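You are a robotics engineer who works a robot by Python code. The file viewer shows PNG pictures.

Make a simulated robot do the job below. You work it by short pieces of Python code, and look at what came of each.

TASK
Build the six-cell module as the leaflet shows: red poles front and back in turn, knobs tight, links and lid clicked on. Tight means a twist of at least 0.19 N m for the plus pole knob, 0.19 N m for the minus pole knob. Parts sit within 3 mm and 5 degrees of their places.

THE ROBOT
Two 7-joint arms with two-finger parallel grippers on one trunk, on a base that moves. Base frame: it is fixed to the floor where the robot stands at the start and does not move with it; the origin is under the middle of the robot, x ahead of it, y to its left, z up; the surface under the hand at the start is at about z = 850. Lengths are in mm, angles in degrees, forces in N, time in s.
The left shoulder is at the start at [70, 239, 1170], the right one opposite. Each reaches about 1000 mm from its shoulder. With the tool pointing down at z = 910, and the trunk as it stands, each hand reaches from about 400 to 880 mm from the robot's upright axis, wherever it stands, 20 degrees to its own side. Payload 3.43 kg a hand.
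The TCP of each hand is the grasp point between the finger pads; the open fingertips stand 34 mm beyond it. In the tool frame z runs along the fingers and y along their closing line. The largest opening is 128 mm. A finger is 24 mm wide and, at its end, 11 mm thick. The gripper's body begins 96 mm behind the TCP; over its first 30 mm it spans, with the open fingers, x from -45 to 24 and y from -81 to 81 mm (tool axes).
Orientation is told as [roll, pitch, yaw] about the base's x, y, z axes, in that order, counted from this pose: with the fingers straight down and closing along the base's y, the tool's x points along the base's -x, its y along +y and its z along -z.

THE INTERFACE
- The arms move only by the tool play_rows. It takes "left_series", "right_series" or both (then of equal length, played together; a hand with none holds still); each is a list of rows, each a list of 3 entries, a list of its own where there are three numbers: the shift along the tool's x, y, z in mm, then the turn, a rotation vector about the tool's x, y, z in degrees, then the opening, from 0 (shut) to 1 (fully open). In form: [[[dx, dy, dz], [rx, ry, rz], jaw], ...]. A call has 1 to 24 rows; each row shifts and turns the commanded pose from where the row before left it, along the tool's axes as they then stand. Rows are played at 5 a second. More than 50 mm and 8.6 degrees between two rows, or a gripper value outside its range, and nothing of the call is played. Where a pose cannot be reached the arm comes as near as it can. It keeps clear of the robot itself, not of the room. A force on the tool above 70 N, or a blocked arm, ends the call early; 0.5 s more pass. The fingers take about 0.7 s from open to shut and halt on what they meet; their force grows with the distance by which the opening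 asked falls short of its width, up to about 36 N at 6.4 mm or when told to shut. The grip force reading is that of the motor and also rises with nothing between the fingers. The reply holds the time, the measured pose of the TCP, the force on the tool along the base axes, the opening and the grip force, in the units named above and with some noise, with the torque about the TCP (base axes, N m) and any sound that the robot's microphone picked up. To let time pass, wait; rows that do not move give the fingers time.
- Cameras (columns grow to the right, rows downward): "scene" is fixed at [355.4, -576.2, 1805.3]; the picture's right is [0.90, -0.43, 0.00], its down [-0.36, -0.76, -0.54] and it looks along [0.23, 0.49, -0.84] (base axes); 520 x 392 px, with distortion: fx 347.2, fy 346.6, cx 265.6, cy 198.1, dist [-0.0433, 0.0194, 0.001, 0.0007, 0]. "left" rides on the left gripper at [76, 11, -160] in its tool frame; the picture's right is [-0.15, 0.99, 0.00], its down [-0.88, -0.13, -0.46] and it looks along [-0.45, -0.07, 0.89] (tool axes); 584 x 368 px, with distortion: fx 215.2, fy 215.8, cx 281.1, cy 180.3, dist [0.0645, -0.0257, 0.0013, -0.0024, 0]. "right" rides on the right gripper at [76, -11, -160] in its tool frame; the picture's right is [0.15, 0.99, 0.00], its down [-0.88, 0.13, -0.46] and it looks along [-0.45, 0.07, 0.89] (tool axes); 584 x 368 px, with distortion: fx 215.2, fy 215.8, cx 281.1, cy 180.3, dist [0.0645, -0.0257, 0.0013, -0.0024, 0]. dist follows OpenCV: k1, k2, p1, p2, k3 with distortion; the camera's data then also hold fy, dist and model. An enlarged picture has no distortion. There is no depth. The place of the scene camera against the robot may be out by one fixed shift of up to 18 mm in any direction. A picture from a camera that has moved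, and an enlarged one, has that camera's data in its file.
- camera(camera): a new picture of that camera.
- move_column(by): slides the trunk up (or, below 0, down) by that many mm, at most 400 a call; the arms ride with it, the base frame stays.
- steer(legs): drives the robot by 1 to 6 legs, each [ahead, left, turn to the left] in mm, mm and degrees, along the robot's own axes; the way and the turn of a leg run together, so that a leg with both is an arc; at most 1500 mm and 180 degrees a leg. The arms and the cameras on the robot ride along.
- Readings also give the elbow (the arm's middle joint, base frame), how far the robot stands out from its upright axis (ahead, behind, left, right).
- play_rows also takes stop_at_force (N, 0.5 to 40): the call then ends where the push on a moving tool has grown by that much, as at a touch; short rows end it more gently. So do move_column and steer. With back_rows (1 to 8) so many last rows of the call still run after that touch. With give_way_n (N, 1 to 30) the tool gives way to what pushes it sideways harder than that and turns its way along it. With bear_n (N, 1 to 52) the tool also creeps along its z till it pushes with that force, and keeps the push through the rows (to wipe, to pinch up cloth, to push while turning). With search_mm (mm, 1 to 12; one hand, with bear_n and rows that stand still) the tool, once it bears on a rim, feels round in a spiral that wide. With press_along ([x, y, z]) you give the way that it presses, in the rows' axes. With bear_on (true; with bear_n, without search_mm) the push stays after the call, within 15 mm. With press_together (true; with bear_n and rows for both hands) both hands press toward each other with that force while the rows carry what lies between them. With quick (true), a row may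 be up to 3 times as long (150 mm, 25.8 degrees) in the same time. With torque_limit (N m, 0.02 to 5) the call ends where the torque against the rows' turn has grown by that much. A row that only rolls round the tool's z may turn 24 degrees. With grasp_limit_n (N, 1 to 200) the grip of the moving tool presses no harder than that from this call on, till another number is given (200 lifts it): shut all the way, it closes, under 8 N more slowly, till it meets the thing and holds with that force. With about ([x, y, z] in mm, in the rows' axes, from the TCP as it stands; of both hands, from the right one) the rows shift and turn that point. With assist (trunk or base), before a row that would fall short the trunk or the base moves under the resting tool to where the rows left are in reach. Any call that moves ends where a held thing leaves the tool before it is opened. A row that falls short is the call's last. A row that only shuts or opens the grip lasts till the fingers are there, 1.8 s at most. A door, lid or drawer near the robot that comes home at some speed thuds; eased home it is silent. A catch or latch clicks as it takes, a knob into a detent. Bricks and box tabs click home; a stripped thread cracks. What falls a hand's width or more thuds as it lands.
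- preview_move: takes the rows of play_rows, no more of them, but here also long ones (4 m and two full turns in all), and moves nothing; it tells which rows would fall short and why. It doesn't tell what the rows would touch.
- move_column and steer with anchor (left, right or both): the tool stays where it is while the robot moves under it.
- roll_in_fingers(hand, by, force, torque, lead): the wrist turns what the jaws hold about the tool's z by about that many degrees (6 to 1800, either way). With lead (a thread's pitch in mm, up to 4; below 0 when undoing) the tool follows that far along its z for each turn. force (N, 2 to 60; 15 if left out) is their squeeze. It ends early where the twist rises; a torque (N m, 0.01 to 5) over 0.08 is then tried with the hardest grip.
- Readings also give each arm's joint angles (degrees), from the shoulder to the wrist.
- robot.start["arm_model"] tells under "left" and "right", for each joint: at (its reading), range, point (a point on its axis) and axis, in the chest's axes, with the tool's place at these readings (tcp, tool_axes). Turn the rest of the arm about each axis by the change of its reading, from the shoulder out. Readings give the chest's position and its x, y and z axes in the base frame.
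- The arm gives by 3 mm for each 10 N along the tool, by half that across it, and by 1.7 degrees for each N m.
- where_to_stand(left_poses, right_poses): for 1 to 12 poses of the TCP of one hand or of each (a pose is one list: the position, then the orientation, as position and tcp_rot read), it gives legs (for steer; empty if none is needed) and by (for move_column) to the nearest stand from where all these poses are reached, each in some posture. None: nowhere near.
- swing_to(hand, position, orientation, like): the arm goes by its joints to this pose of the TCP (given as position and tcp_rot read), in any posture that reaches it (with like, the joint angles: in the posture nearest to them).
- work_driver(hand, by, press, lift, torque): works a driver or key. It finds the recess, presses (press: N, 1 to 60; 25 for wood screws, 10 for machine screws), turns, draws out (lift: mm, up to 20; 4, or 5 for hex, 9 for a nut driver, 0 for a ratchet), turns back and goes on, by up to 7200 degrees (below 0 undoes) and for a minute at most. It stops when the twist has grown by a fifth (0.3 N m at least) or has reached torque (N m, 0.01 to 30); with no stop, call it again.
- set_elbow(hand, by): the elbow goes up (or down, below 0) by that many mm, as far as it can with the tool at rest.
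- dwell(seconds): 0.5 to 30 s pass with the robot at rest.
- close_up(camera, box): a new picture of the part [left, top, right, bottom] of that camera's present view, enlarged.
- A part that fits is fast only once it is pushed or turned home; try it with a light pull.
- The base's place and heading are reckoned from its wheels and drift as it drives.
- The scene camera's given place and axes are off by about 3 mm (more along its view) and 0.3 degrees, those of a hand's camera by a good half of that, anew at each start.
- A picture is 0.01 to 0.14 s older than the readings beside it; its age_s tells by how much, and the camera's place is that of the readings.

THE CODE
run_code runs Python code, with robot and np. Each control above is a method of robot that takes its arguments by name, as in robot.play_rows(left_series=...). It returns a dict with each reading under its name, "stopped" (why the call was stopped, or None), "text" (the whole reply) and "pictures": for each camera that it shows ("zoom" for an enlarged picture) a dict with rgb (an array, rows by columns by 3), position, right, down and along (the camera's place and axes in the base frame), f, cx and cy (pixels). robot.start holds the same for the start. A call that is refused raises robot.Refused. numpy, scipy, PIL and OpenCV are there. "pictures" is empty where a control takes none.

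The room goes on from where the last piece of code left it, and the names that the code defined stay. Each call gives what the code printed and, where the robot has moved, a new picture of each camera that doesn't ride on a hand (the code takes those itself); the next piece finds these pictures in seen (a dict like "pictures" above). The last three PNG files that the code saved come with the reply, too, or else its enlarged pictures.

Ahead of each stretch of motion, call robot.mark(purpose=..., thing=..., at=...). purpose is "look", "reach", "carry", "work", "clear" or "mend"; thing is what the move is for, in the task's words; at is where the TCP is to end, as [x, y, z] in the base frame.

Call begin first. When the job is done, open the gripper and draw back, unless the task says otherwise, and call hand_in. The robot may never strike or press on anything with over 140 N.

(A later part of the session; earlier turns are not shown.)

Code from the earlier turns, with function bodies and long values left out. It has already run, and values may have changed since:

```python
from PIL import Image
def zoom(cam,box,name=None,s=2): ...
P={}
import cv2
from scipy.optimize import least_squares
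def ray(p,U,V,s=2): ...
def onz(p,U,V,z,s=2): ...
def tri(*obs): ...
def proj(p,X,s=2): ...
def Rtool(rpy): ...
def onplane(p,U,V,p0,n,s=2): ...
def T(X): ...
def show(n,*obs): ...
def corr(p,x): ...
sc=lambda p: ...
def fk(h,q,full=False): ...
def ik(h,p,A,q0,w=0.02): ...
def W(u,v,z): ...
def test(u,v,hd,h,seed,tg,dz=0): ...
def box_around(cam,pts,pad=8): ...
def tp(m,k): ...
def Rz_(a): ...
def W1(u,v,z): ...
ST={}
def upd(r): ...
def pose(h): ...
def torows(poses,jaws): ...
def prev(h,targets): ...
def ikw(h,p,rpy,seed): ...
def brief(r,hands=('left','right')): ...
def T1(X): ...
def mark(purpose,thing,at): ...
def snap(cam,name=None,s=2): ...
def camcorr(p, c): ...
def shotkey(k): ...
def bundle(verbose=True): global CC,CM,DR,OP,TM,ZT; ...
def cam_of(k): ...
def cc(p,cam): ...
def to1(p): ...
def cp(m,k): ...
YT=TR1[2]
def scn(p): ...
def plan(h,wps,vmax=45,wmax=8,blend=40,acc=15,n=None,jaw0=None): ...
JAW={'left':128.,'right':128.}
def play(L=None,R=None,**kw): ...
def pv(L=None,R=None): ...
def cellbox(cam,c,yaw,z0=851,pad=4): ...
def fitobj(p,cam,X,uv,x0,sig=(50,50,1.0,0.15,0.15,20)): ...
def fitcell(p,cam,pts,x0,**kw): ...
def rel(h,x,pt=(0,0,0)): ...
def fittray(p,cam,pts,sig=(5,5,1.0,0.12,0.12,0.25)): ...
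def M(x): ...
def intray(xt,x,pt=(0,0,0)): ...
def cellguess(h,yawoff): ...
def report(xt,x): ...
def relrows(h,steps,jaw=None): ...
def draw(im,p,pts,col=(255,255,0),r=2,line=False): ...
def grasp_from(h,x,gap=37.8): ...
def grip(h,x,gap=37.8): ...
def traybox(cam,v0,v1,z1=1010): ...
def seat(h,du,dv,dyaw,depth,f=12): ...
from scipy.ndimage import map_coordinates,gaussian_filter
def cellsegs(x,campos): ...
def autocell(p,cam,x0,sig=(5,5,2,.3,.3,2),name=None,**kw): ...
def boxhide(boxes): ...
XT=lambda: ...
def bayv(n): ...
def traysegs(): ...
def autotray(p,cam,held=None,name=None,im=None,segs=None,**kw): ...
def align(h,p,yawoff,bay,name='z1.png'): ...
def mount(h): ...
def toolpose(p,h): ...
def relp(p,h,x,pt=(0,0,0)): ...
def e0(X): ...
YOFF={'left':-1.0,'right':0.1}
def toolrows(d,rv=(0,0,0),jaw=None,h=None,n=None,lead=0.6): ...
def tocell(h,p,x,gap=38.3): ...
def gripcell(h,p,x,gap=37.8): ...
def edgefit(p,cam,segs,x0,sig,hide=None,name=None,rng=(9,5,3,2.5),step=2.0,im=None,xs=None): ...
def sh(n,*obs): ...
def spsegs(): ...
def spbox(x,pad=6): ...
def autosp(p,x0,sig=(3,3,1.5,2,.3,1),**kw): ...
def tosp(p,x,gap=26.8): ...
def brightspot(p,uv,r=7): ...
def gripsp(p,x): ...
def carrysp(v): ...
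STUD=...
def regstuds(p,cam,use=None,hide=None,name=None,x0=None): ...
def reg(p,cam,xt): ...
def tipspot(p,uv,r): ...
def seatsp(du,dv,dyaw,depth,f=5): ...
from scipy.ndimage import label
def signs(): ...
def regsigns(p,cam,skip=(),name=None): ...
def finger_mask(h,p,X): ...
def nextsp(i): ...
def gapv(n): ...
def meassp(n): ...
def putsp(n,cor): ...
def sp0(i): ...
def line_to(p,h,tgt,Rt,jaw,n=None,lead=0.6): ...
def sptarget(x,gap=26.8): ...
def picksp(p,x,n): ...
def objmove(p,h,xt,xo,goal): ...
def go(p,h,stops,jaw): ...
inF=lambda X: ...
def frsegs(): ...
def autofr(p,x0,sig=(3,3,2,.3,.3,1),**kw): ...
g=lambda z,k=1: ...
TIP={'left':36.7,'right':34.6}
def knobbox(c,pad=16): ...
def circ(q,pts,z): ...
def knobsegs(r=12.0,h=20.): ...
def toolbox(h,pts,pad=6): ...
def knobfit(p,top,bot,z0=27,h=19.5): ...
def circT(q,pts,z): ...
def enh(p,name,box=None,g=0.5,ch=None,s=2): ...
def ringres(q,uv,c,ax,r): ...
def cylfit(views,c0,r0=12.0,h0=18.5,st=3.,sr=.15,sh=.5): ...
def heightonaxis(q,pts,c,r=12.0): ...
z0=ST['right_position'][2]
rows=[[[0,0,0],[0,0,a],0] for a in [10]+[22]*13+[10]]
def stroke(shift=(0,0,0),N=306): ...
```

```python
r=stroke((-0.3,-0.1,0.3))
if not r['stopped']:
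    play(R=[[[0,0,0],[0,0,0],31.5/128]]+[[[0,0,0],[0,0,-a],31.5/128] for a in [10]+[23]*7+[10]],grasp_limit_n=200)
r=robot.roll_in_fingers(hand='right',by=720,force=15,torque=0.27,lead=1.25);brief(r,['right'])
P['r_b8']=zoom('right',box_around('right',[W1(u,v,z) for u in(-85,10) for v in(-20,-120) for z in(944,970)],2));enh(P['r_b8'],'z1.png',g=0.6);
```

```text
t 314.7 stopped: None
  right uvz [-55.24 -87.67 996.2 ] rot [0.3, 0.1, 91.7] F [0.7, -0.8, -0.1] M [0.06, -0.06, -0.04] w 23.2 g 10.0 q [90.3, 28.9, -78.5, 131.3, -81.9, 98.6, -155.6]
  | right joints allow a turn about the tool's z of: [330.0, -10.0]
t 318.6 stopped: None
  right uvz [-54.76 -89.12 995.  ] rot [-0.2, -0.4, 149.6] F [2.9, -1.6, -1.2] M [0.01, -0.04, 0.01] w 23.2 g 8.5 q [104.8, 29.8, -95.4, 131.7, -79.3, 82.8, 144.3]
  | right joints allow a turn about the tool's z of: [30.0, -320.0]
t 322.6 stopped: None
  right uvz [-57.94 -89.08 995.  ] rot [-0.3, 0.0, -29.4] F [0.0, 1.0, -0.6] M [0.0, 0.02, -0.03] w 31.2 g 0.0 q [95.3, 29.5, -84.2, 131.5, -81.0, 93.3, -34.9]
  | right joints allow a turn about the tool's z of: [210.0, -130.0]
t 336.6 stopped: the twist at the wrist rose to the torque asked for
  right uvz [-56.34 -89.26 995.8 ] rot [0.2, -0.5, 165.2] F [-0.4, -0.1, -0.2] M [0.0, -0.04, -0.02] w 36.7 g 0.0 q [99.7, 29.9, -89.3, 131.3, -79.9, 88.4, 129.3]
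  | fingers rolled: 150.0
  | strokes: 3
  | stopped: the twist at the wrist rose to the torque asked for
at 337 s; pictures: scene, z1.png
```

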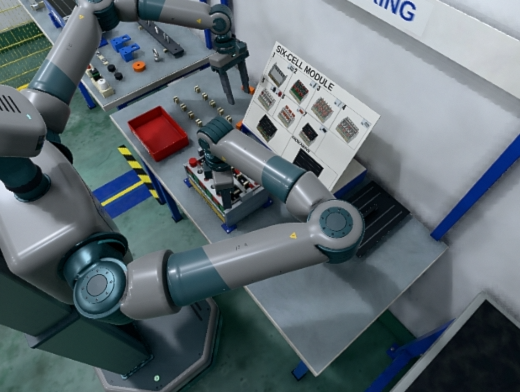

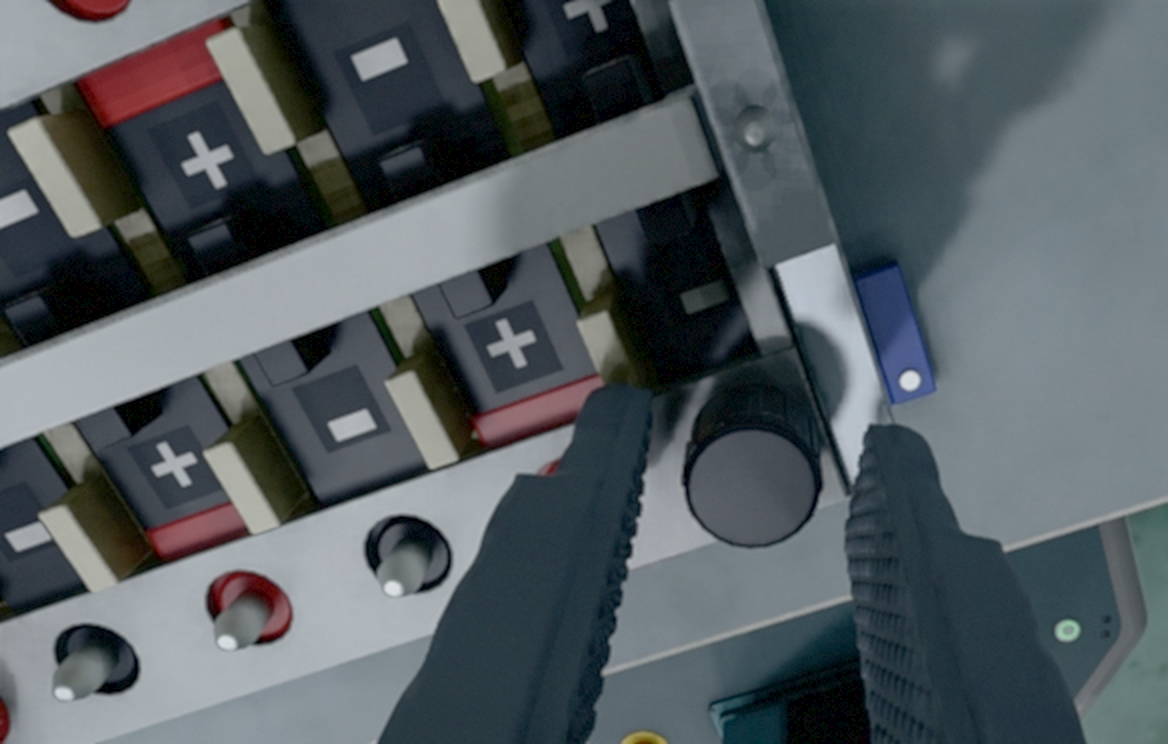

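```python
def plan(h,wps,vmax=45,wmax=8,blend=40,acc=15,n=None,jaw0=None,wrap=True):
    p0,R0=pose(h);o0=np.array(ST[h+'_tcp_rot'],float)
    j0=JAW[h] if jaw0 is None else jaw0
    K=[np.r_[p0,o0,j0]]
    for p,o,j in wps:
        o=np.array(o,float)
        if wrap:o[2]=K[-1][5]+(o[2]-K[-1][5]+180)%360-180
        K.append(np.r_[p,o,K[-1][6] if j is None else j])
    K=np.array(K);D=[K[0]]
    for i in range(1,len(K)-1):
        a,b,c=K[i-1],K[i],K[i+1];la,lc=np.linalg.norm((b-a)[:3]),np.linalg.norm((c-b)[:3])
        bl=blend[i-1] if np.iterable(blend) else blend
        fa=min(bl/max(la,1e-6),0.5 if i>1 else 0.9);fc=min(bl/max(lc,1e-6),0.5 if i<len(K)-2 else 0.9)
        s,e=b+(a-b)*fa,b+(c-b)*fc
        D+=[D[-1]+(s-D[-1])*t for t in np.linspace(0,1,60)[1:]]
        D+=[(1-t)**2*s+2*t*(1-t)*b+t*t*e for t in np.linspace(0,1,60)[1:]]
    D+=[D[-1]+(K[-1]-D[-1])*t for t in np.linspace(0,1,60)[1:]]
    D=np.array(D);d=np.diff(D,axis=0)
    c=np.maximum(np.linalg.norm(d[:,:3],axis=1)/vmax,np.linalg.norm(d[:,3:6],axis=1)/wmax)+1e-9
    s=np.r_[0,np.cumsum(c)];Ls=s[-1];a=acc/vmax
    def prof(N):
        k=np.arange(N);return np.minimum(1,a*np.minimum(k+1,N-k))
    N=1
    while prof(N).sum()<Ls:N+=1
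    if n:N=max(N,n)
    w=prof(N);ss=np.r_[0,np.cumsum(w)]/w.sum()*Ls
    Q=np.array([np.interp(ss,s,D[:,i]) for i in range(7)]).T
    return torows([(q[:3],Rtool(q[3:6])) for q in Q],Q[1:,6]/128.),Q
JAW['right']=36.7
p,R=pose('right');y1=YT+3.3+360
Rr,Q=plan('right',[(p+[0,0,52],[0,0,165.2],37),(W1(140,-182,1035),[0,0,y1-10],68),(W1(149,-186,950),[0,0,y1],68)],vmax=32,wmax=15,blend=[20,30],acc=11,wrap=False)
print(np.array([np.r_[T1(q[:3]),q[5]] for q in Q]).round().tolist());pv(R=Rr)
mark('reach','link',W1(149,-186,892));play(R=Rr,quick=True)
def linkbox(cam,c,pad=10): return box_around(cam,[np.array(c)+[a,b,z] for a in(-30,30) for b in(-30,30) for z in(-20,0)],pad)
P['r_l1']=zoom('right',linkbox('right',W1(149,-186,867)),'z1.png')
P['l_l3']=zoom('left',linkbox('left',W1(223,207,867)),'z2.png')
P['s_kk']=sc(zoom('scene',box_around('scene',[W1(u,v,z) for u in(-80,80) for v in(-120,120) for z in(920,980)],2),'z3.png'))
```

```text
[[-56.0, -89.0, 996.0, 165.0], [-56.0, -89.0, 1007.0, 165.0], [-56.0, -89.0, 1028.0, 165.0], [-45.0, -95.0, 1046.0, 177.0], [-30.0, -102.0, 1046.0, 192.0], [-16.0, -108.0, 1045.0, 207.0], [-2.0, -115.0, 1044.0, 221.0], [13.0, -122.0, 1043.0, 236.0], [27.0, -129.0, 1042.0, 251.0], [42.0, -136.0, 1041.0, 266.0], [56.0, -142.0, 1040.0, 281.0], [71.0, -149.0, 1040.0, 295.0], [85.0, -156.0, 1039.0, 310.0], [99.0, -163.0, 1038.0, 325.0], [114.0, -170.0, 1037.0, 340.0], [128.0, -176.0, 1033.0, 355.0], [142.0, -183.0, 1014.0, 369.0], [146.0, -184.0, 982.0, 373.0], [148.0, -185.0, 961.0, 376.0], [149.0, -186.0, 950.0, 377.0]]
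right 19 rows: every row is in reach
t 341.2 stopped: None
  right uvz [ 150.05 -185.74  950.5 ] rot [0.3, -0.1, 17.0] F [-0.2, 0.2, -1.1] M [-0.01, -0.02, -0.02] w 68.2 g 0.1 q [87.6, 35.9, -83.0, 98.1, -91.4, 95.4, -121.8]
  | right joints allow a turn about the tool's z of: [290.0, -50.0]
at 341 s; pictures: scene, z1.png, z2.png, z3.png
```

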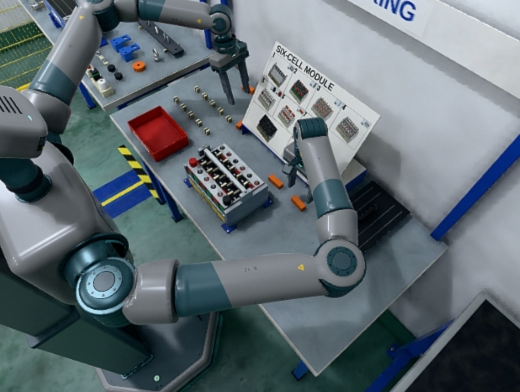

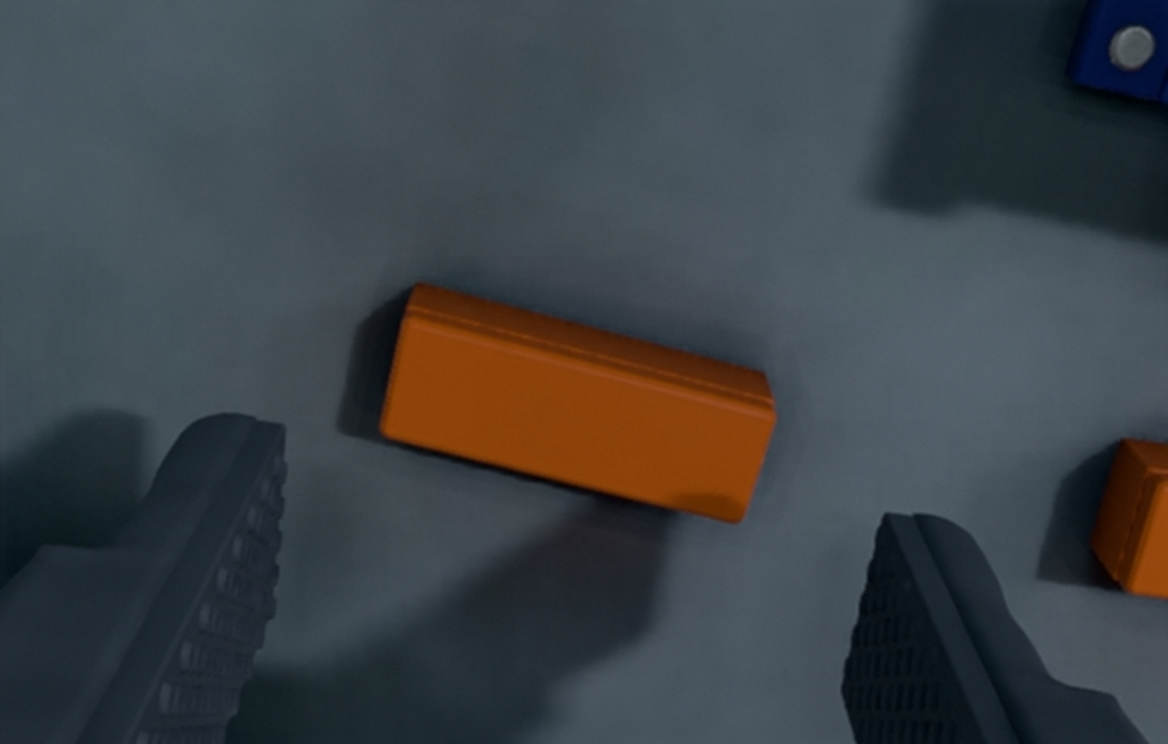

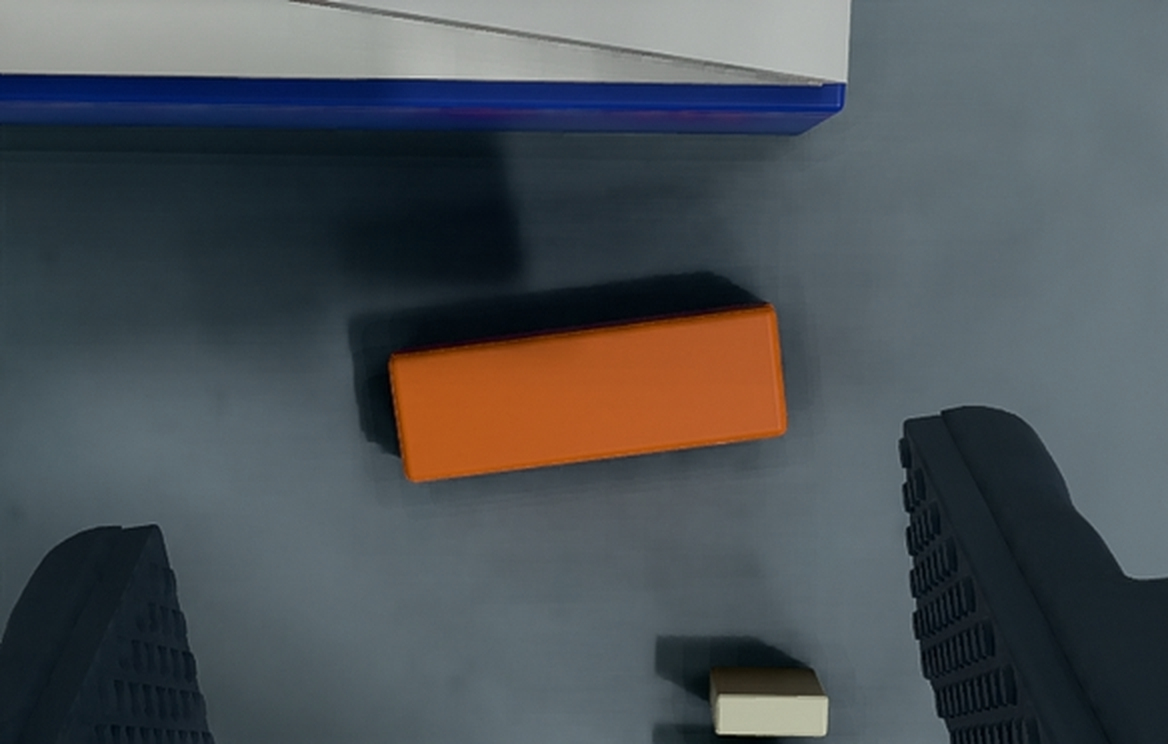

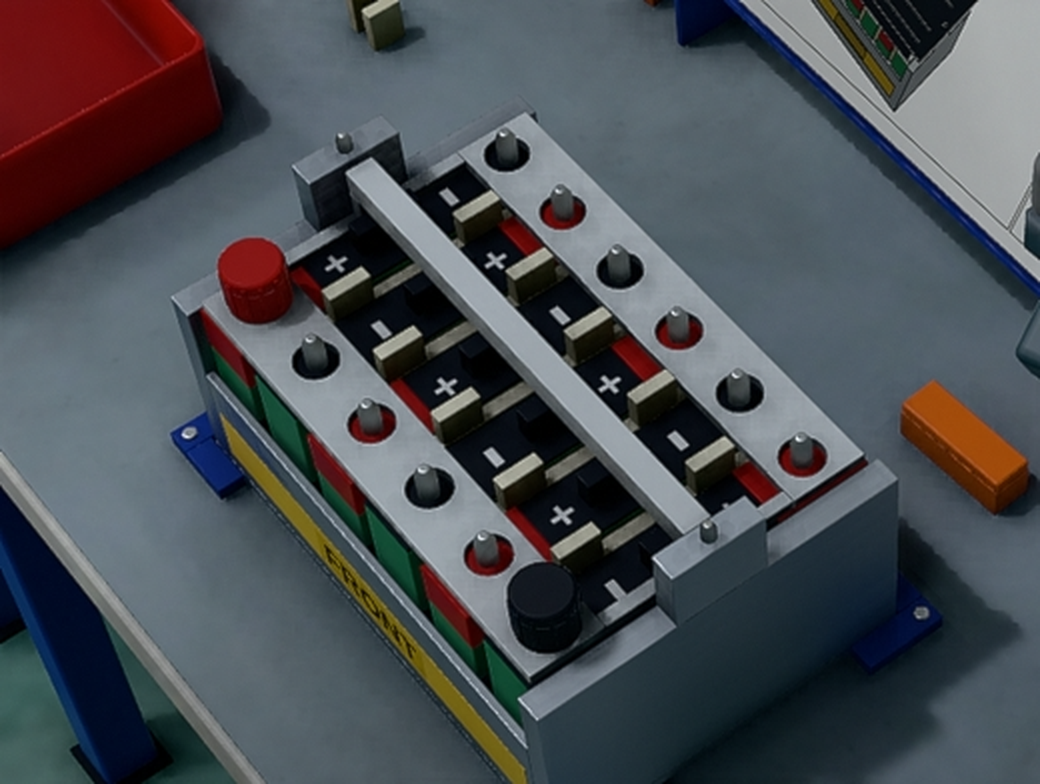

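```python
def orange(p):
    a=p['rgb'].astype(float);a=cv2.resize(a,None,fx=2,fy=2,interpolation=cv2.INTER_CUBIC);r_,g_,b_=a[...,0],a[...,1],a[...,2]
    return r_-b_,(r_-b_>25)&(g_>0.2*r_)&(g_-b_>6)&(r_>1.45*g_)
def contour(p,q,c,h=None):
    D,m=orange(p);lb,n=label(m);uv=proj(q,c)[0];best=None
    for k in range(1,n+1):
        mk=lb==k
        if mk.sum()<400:continue
        y,x=np.nonzero(mk);dd=np.hypot(x.mean()-uv[0],y.mean()-uv[1])
        if best is None or dd<best[0]:best=(dd,mk)
    mk=cv2.morphologyEx(best[1].astype('uint8'),cv2.MORPH_CLOSE,np.ones((7,7),'uint8'))
    cs=max(cv2.findContours(mk,cv2.RETR_EXTERNAL,cv2.CHAIN_APPROX_NONE)[0],key=len)[::4,0,:].astype(float)
    # refine each point to the steepest fall of the orange signal
    tn=np.roll(cs,-2,0)-np.roll(cs,2,0);tn/=np.linalg.norm(tn,axis=1)[:,None]+1e-9;nr=np.c_[-tn[:,1],tn[:,0]];o=np.arange(-7,7.1,.5)
    S_=cs[:,None]+nr[:,None]*o[None,:,None];g=np.abs(np.gradient(map_coordinates(gaussian_filter(D,1),[S_[...,1],S_[...,0]],order=1,mode='nearest'),axis=1))
    cs=cs+nr*o[g.argmax(1)][:,None];H_,W_=m.shape
    return cs[(cs[:,0]>6)&(cs[:,0]<W_-7)&(cs[:,1]>6)&(cs[:,1]<H_-7)]
LM=[27.0,8.9,19.0]
def hulldist(q,x,dims,cs,rr=1.2):
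    a,b,c=dims;V=np.array([[i*(b-rr),j*(a-rr),k] for i in(-1,1) for j in(-1,1) for k in(0,c-rr)])@M(x).T+x[:3]
    uv=proj(q,V);hl_=uv[cv2.convexHull(uv.astype('float32'),returnPoints=False)[:,0]];A=hl_;B=np.roll(hl_,-1,0);E=B-A
    t=np.clip(((cs[:,None]-A)*E).sum(2)/(E*E).sum(1),0,1);d=np.linalg.norm(cs[:,None]-A-t[...,None]*E,axis=2).min(1)
    cr=E[:,0]*(cs[:,None,1]-A[:,1])-E[:,1]*(cs[:,None,0]-A[:,0]);ins=(cr>=0).all(1)|(cr<=0).all(1)
    s_=2*q['f']/((x[:3]+M(x)@[0,0,c/2]-q['position'])@q['along'])
    return np.where(ins,-d,d)/s_-rr
def linkfit(views,x0,sig=(9,9,1.5,.2,.2,9),free=False,name=None):
    """link frame: y along its length, origin in the middle of its underside; views: (picture, corrected camera, filter)"""
    x0=np.array(x0,float);CS=[]
    for p,q,fl in views:
        cs=contour(p,q,x0[:3]+[0,0,12]);CS.append(cs[fl(cs)] if fl else cs)
    def f(x):
        dims=x[6:] if free else LM
        return np.concatenate([hulldist(q,x[:6],dims,cs) for (p,q,_),cs in zip(views,CS)])
    x=np.r_[x0,LM] if free else x0.copy();pr=np.r_[sig,2,2,2] if free else np.array(sig);xp=x.copy()
    for c in(5,2,.8,.4,.3):
        w=1/np.sqrt(1+(f(x)/c)**2);w=w*w if c<1 else w
        x=least_squares(lambda y:np.r_[f(y)*w/0.6,(y-xp)/pr],x).x
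    e=f(x);print('   link pts %d med %.2f in %.0f%%'%(len(e),np.median(np.abs(e)),100*(np.abs(e)<.4).mean()),end=' ')
    if name:
        p,q,_=views[0];im=enh(p,name,g=0.7).copy()
        for a in CS[0]:cv2.circle(im,(int(a[0]),int(a[1])),1,(0,255,0),-1)
        d=x[6:] if free else LM
        for k in(0,d[2]):draw(im,q,np.array([[i*d[1],j*d[0],k] for i,j in[(-1,-1),(-1,1),(1,1),(1,-1),(-1,-1)]])@M(x[:6]).T+x[:3],(255,255,0),2,True)
        Image.fromarray(im).save(name)
    return x
vw=[(P['r_l1'],cc(P['r_l1'],'right'),None),(P['s_mid'],scn(P['s_mid']),None),(P['r_fr'],to1(cc(P['r_fr'],'right')),None),(P['s_fr'],scn(P['s_fr']),None)]
x=linkfit(vw[:3],np.r_[W1(149,-186,849),0,0,YT+3.3],sig=(9,9,3,.2,.2,9),free=True,name='z1.png');print(T1(x[:3]),x[3:])
for n,uv in[('1f',None),('6f',None)]:
    P['s_k'+n]=sc(zoom('scene',box_around('scene',[W1(STUD[n][0]+a,STUD[n][1]+b,z) for a in(-25,25) for b in(-25,25) for z in(945,972)],1)))
enh(P['s_k1f'],'z2.png',g=.6);enh(P['s_k6f'],'z3.png',g=.45);
```

```text
link pts 429 med 0.09 in 78% [ 151.27 -185.11  844.23] [-0.01 -0.   10.96 27.48  9.26 19.1 ]
at 341 s; pictures: z1.png, z2.png, z3.png
```

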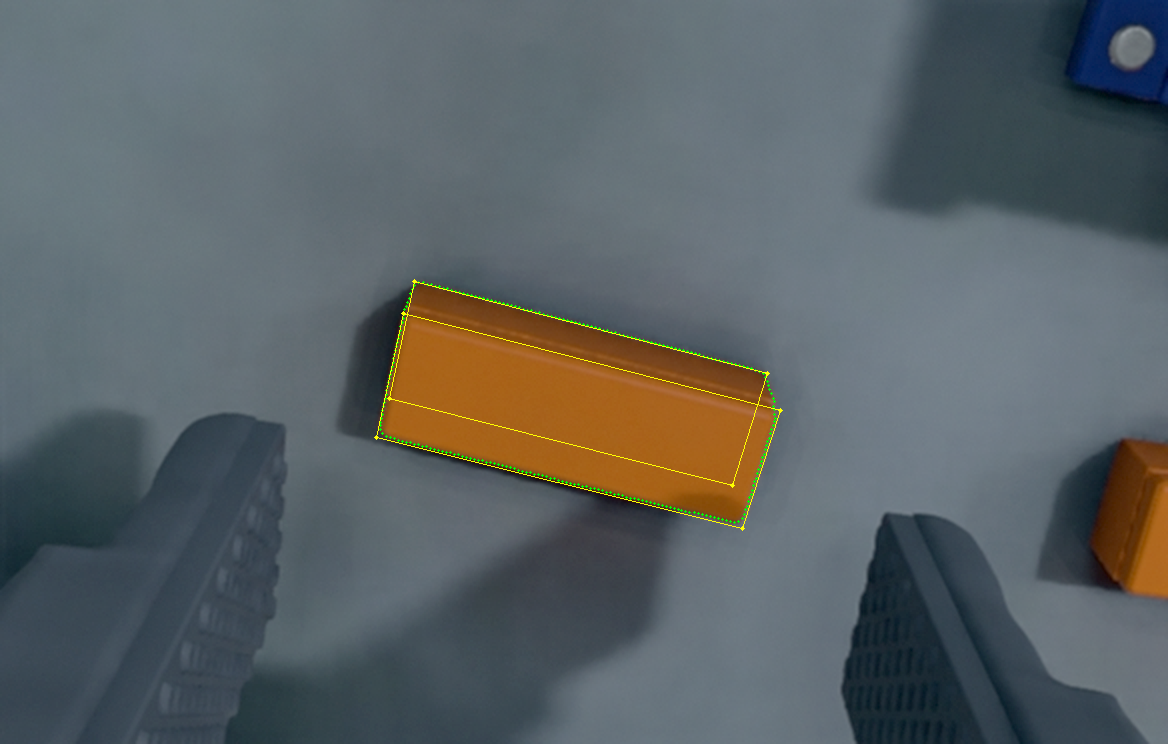

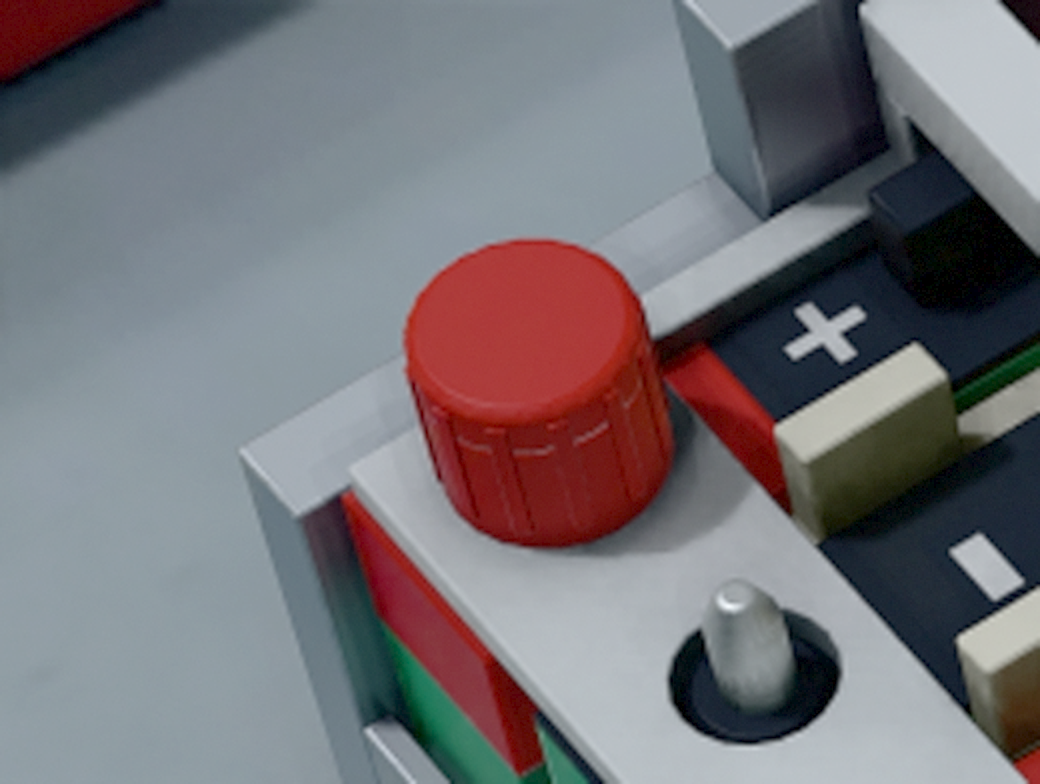

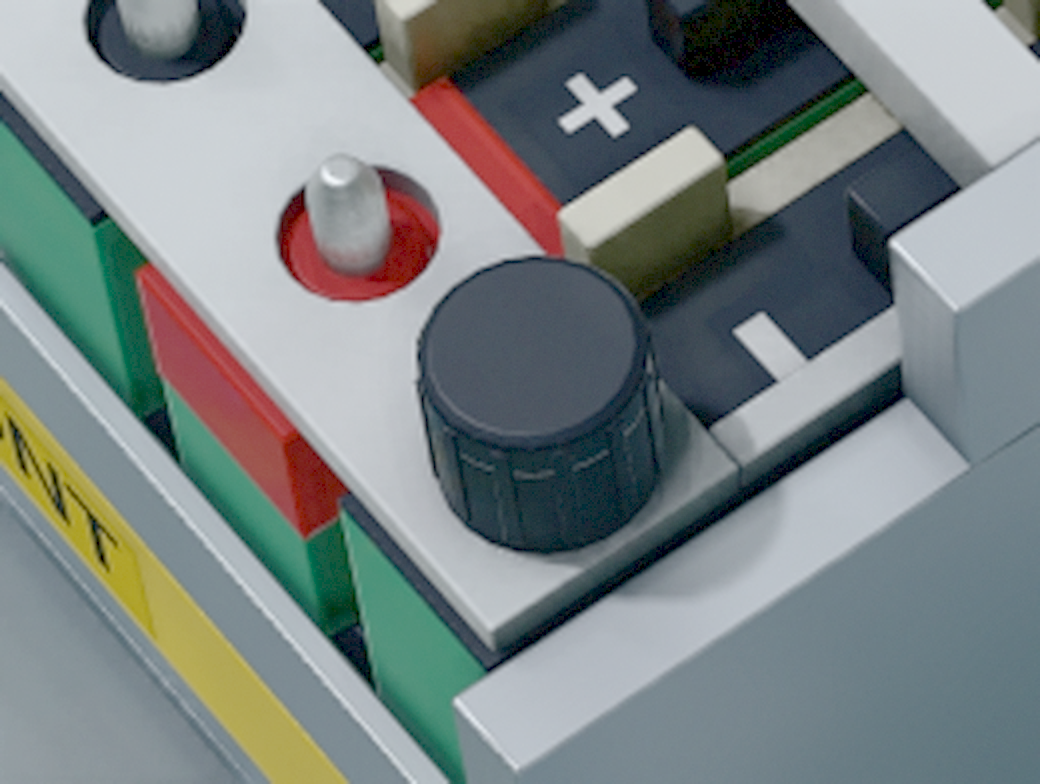

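```python
import inspect
for c in ('scene','left','right'):
    p=snap(c); enh(p,f'/tmp/{c}.png')
```

```text
at 341 s; pictures: scene.png, left.png, right.png
```

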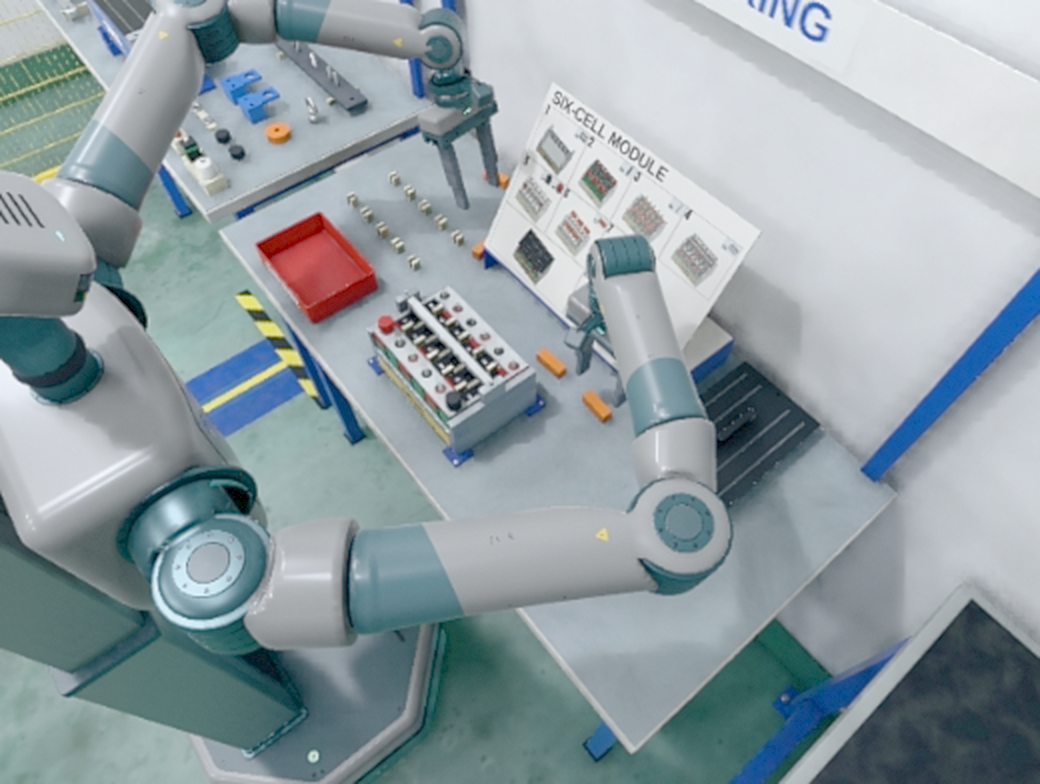

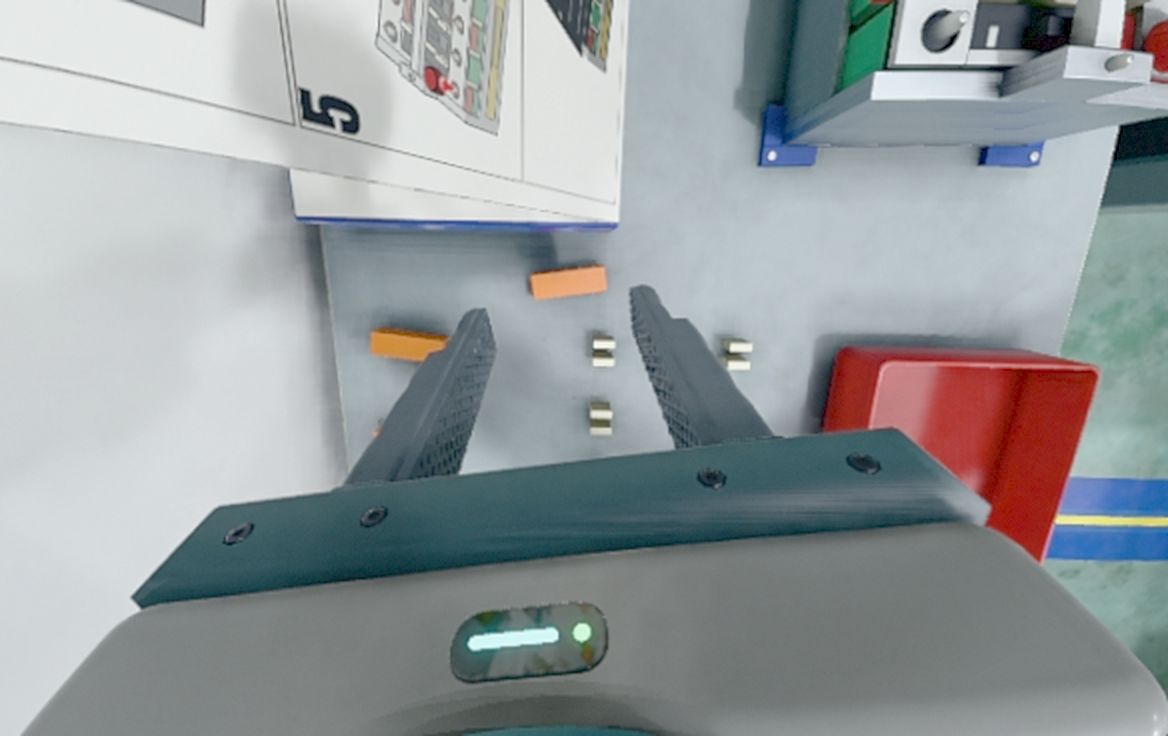

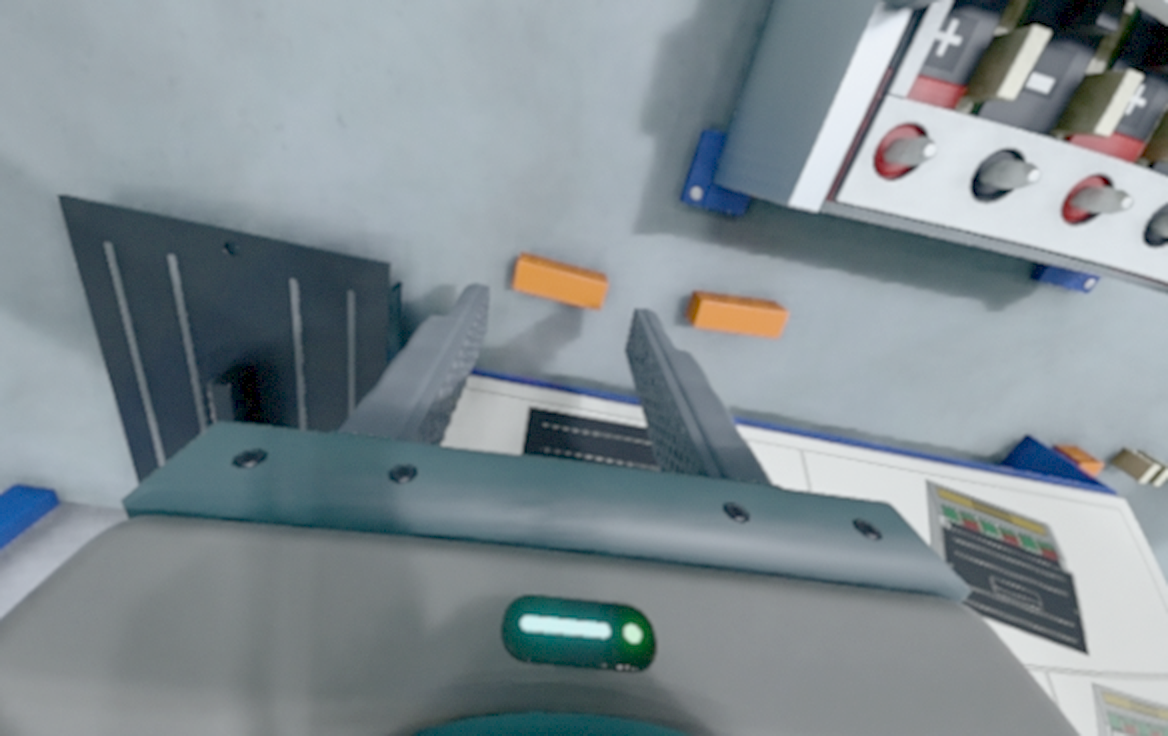

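```python
def show(n,x): print(n,'uvz',T1(x[:3]),'tilt',np.round(x[3:5],2),'yaw abs %.2f rel %.2f'%(x[5],x[5]-YT),np.round(x[6:],2))
c1=W1(150,-185,867);c2=W1(148,-75,867);c3=W1(223,207,867)
P['z_l1']=zoom('right',linkbox('right',c1))
P['z_l2']=zoom('right',linkbox('right',c2))
P['z_l3']=zoom('left',linkbox('left',c3))
X1=linkfit([(P['z_l1'],cc(P['z_l1'],'right'),None)],[*W1(150,-185,848.3),0,0,11],name='/tmp/a.png');show('l1',X1)
X2=linkfit([(P['z_l2'],cc(P['z_l2'],'right'),None)],[*W1(148,-75,848.3),0,0,YT+3.7],name='/tmp/b.png');show('l2',X2)
X3=linkfit([(P['z_l3'],cc(P['z_l3'],'left'),None)],[*W1(223,207,848.3),0,0,YT+99.3],name='/tmp/c.png');show('l3',X3)
for n,x,h in(('z_l1',X1,'right'),('z_l2',X2,'right'),('z_l3',X3,'left')):
    t,R=toolpose(P[n],h);print(n,'rel top',relp(P[n],h,x,(0,0,19)).round(2),'tool',T1(t),'link y in tool',(R.T@M(x)[:,1]).round(3))
```

```text
link pts 251 med 0.12 in 100% l1 uvz [ 149.73 -185.4   849.39] tilt [-0.01  0.16] yaw abs 10.91 rel -2.57 []
   link pts 259 med 0.04 in 100% l2 uvz [147.25 -75.8  850.3 ] tilt [0.   0.04] yaw abs 17.32 rel 3.83 []
   link pts 252 med 0.22 in 93% l3 uvz [221.41 208.44 846.74] tilt [-0.   -0.29] yaw abs 111.57 rel 98.09 []
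z_l1 rel top [ 2.89  0.28 80.91] tool [ 152.37 -185.56  949.3 ] link y in tool [-0.11  0.99  0.  ]
z_l2 rel top [ -1.47 109.82  80.07] tool [ 152.37 -185.56  949.3 ] link y in tool [0. 1. 0.]
z_l3 rel top [-15.2    2.3  145.11] tool [ 221.75  226.47 1010.53] link y in tool [-0.02  1.    0.  ]
at 341 s; pictures: a.png, b.png, c.png
```

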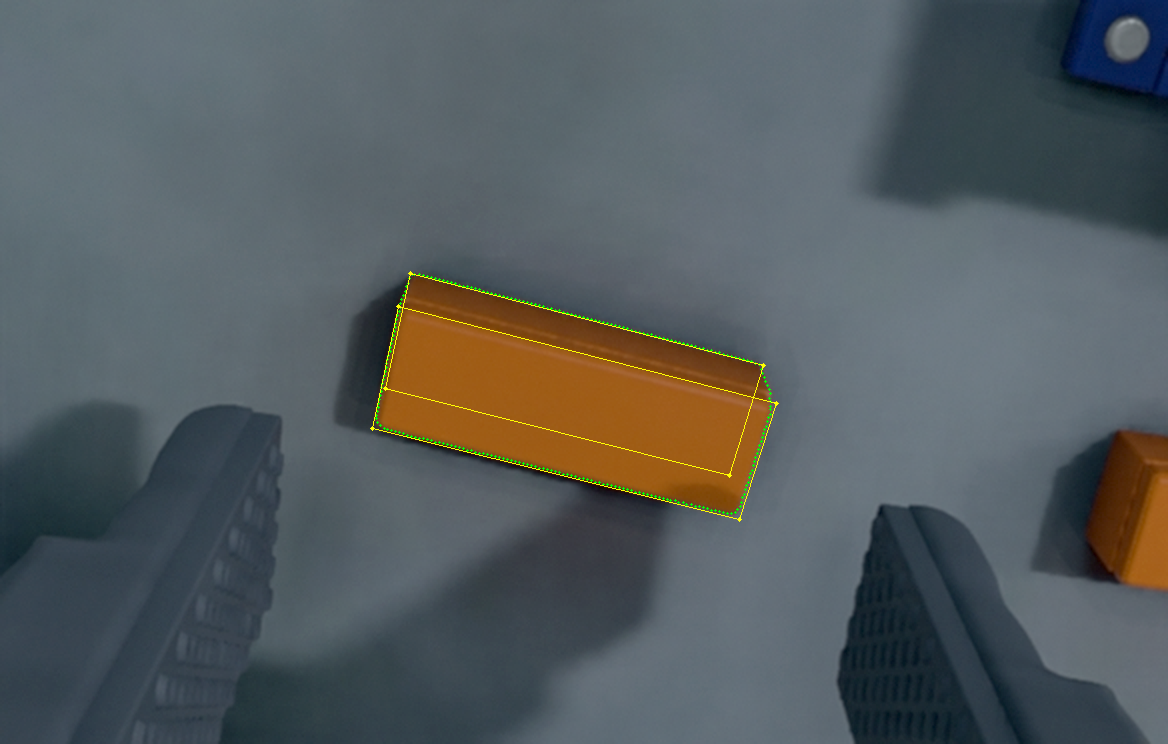

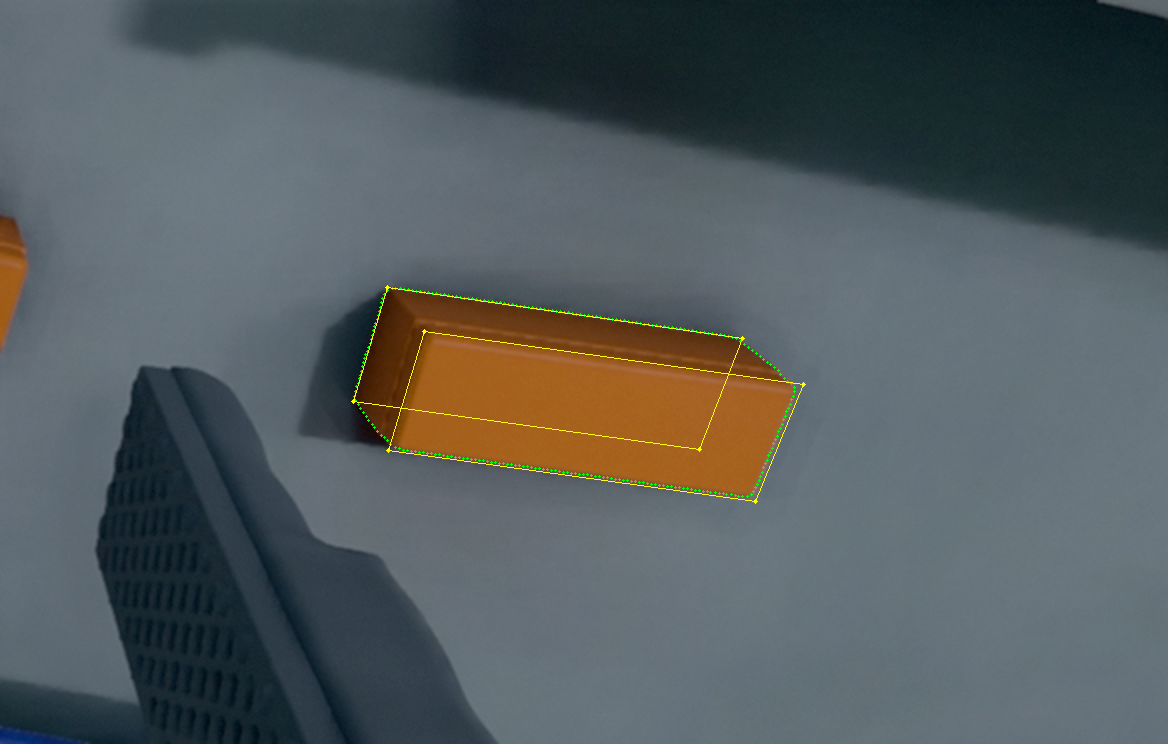

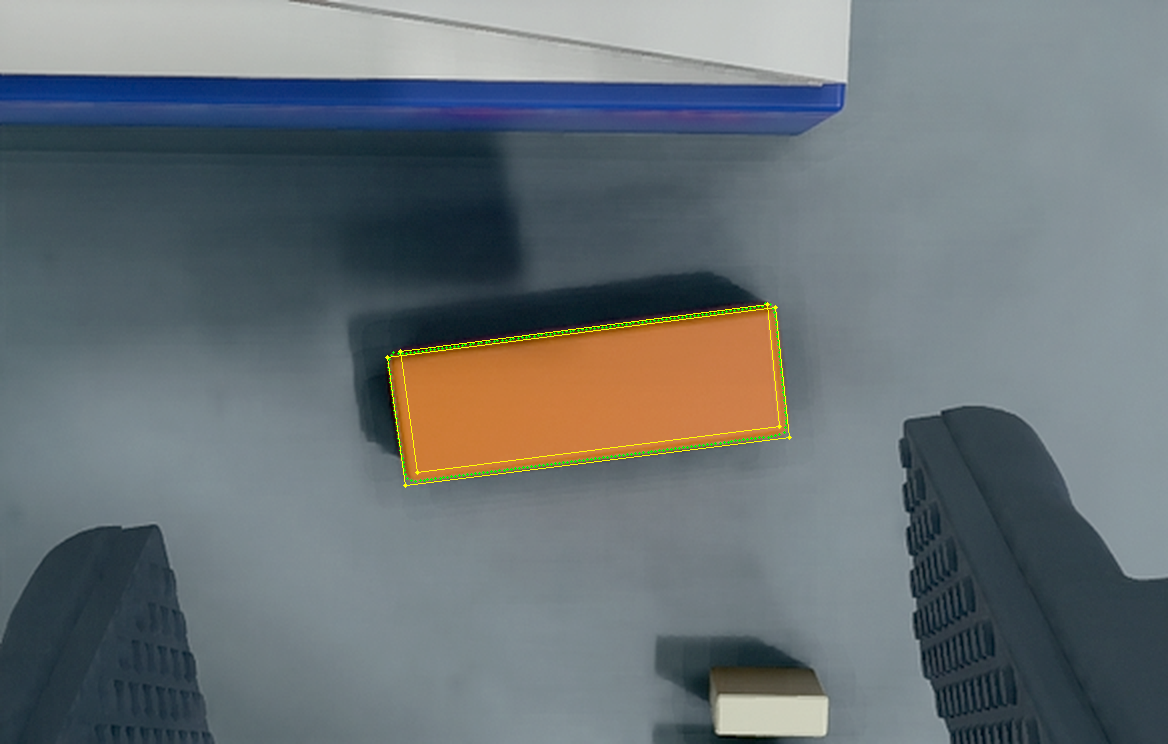

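```python
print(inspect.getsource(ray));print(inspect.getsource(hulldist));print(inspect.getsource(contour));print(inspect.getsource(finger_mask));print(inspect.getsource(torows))
p=P['z_l1'];q=cc(p,'right');t,R=toolpose(p,'right')
for xx in(6,9,12):
    print('x',xx)
    for uv in[(281,415),(250,410),(200,410),(160,450),(125,510),(105,540),(40,537),(0,580),(882,506),(930,507),(975,540),(1010,610),(1045,668),(1105,685),(1140,735)]:
        d=ray(q,uv)
        if isinstance(d,tuple): d=d[1]
        o=R.T@(np.array(q['position'])-t);d=R.T@d;s=(xx-o[0])/d[0];print(uv,(o+s*d).round(1),end='; ')
    print()
print(ST['right_width'])
```

```text
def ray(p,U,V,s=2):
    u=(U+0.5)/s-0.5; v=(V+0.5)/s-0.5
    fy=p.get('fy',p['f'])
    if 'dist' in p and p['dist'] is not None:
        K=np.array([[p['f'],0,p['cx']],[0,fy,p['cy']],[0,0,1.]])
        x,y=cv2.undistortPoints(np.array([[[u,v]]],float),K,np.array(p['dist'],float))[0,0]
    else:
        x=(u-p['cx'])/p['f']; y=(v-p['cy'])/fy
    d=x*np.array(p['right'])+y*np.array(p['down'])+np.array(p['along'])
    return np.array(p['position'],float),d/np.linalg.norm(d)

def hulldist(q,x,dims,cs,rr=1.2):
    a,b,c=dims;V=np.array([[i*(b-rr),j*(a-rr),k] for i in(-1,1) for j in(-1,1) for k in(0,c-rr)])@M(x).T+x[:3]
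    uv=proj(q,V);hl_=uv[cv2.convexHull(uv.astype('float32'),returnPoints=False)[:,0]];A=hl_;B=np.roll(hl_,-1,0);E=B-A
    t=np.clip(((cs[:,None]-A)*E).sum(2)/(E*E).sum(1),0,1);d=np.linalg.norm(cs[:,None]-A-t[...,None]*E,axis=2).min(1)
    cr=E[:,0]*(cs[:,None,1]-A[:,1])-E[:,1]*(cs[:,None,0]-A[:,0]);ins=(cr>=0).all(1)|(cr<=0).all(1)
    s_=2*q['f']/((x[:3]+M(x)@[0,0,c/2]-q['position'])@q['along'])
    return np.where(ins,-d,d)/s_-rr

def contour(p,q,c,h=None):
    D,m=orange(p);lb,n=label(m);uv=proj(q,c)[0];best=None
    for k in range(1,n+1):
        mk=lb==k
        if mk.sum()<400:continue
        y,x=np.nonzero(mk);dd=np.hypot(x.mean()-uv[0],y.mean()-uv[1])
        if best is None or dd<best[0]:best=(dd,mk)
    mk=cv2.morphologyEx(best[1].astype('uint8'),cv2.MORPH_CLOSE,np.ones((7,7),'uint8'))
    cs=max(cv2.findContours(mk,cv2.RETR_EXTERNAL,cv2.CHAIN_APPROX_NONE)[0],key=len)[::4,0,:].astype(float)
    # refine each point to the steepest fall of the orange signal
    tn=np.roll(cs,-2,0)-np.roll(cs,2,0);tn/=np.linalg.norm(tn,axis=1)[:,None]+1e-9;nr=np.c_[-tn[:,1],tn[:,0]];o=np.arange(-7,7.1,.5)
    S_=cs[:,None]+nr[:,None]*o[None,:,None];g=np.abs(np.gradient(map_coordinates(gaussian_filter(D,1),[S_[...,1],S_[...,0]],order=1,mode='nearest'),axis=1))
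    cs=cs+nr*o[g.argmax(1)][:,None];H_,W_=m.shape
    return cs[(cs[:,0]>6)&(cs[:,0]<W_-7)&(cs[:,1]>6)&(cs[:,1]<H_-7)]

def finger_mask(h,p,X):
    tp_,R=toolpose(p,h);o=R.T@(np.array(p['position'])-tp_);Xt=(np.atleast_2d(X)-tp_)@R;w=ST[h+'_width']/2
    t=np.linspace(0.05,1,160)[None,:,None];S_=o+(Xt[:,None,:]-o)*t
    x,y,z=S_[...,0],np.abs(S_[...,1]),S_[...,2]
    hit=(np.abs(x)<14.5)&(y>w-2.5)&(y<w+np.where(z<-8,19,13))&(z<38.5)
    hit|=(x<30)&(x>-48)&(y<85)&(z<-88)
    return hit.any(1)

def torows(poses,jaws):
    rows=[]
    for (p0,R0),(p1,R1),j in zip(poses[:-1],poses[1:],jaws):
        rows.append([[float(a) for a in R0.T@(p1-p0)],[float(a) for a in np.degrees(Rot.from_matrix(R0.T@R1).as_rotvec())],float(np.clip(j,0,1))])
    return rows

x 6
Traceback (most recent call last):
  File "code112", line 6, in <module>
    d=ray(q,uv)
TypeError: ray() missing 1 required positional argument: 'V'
at 341 s; pictures: none, as the robot has not moved
```

```python
for xx in(6,9,12):
    print('x',xx)
    for uv in[(281,415),(250,410),(200,410),(160,450),(125,510),(105,540),(40,537),(0,580),(882,506),(930,507),(975,540),(1010,610),(1045,668),(1105,685),(1140,735)]:
        o,d=ray(q,*uv)
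        o=R.T@(o-t);d=R.T@d;s=(xx-o[0])/d[0];print(uv,(o+s*d).round(1)[1:],end='; ')
    print()
print(ST['right_width'])
```

```text
x 6
(281, 415) [-36.9  53.2]; (250, 410) [-40.8  53.5]; (200, 410) [-46.4  50.7]; (160, 450) [-47.9  34.5]; (125, 510) [-47.5  14.8]; (105, 540) [-47.5   6.1]; (40, 537) [-53.6   4.6]; (0, 580) [-54.2  -6.9]; (882, 506) [39.3 51.4]; (930, 507) [46.  53.7]; (975, 540) [49.8 43.5]; (1010, 610) [49.3 21.6]; (1045, 668) [49.7  6.5]; (1105, 685) [55.6  4.2]; (1140, 735) [56.  -6.9]; 
x 9
(281, 415) [-35.7  44.1]; (250, 410) [-39.5  44.3]; (200, 410) [-44.9  41.7]; (160, 450) [-46.3  26.2]; (125, 510) [-45.9   7.3]; (105, 540) [-45.9  -1. ]; (40, 537) [-51.7  -2.5]; (0, 580) [-52.4 -13.4]; (882, 506) [37.2 42.4]; (930, 507) [43.6 44.6]; (975, 540) [47.3 34.8]; (1010, 610) [46.8 13.9]; (1045, 668) [47.2 -0.6]; (1105, 685) [52.8 -2.8]; (1140, 735) [ 53.2 -13.5]; 
x 12
(281, 415) [-34.6  35. ]; (250, 410) [-38.2  35.2]; (200, 410) [-43.4  32.7]; (160, 450) [-44.8  17.9]; (125, 510) [-44.3  -0.2]; (105, 540) [-44.4  -8.1]; (40, 537) [-49.9  -9.5]; (0, 580) [-50.5 -20. ]; (882, 506) [35.1 33.3]; (930, 507) [41.2 35.5]; (975, 540) [44.7 26.1]; (1010, 610) [44.3  6.1]; (1045, 668) [44.6 -7.8]; (1105, 685) [50.  -9.9]; (1140, 735) [ 50.4 -20. ]; 
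68.2
at 341 s; pictures: none, as the robot has not moved
```

```python
def griplink(h,X,rpy,ov=13.,xo=0.):
    Rt=Rtool(rpy);c=X[:3]+[0,0,19-ov/2]
    return c-Rt@np.array([xo+(0.4 if h=='right' else 0),YOFF[h],TIP[h]-ov/2]),Rt
tR,RR=griplink('right',X1,[0,0,X1[5]])
X3b=X3.copy();X3b[2]=847.6
tL,RL=griplink('left',X3b,[0,13,111.9])
rr=line_to(P['z_l1'],'right',tR,RR,66);ll=line_to(P['z_l3'],'left',tL,RL,66,n=10,lead=0.7)
print(T1(tR),T1(tL),len(rr),len(ll));pv(ll,rr)
mark('reach','links',tL)
r=play(L=ll,R=rr)
P['gR']=zoom('right',toolbox('right',[(a,b,c) for a in(-25,25) for b in(-50,50) for c in(15,45)]))
P['gL']=zoom('left',toolbox('left',[(a,b,c) for a in(-25,25) for b in(-50,50) for c in(15,45)]))
enh(P['gR'],'/tmp/a.png',g=.7);enh(P['gL'],'/tmp/b.png',g=.7)
```

```text
[ 150.13 -185.52  889.99] [219.43 215.01 889.53] 7 10
left 10 rows: every row is in reach
right 7 rows: every row is in reach
t 343.7 stopped: None
  left uvz [219.11 216.34 890.1 ] rot [-0.3, 13.2, 111.9] F [0.4, -0.4, 0.3] M [0.0, 0.04, -0.03] w 66.5 g 0.1 q [103.6, 35.4, -121.2, 84.5, -66.8, 58.0, -42.2]
  right uvz [ 148.67 -183.35  891.  ] rot [0.1, 0.1, 10.9] F [0.0, 0.2, -0.9] M [0.01, -0.01, 0.0] w 65.7 g 0.1 q [82.5, 35.9, -85.0, 98.1, -95.9, 91.2, -115.8]
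  | left joints allow a turn about the tool's z of: [130.0, -230.0]
  | right joints allow a turn about the tool's z of: [290.0, -50.0]
at 344 s; pictures: scene, a.png, b.png
```

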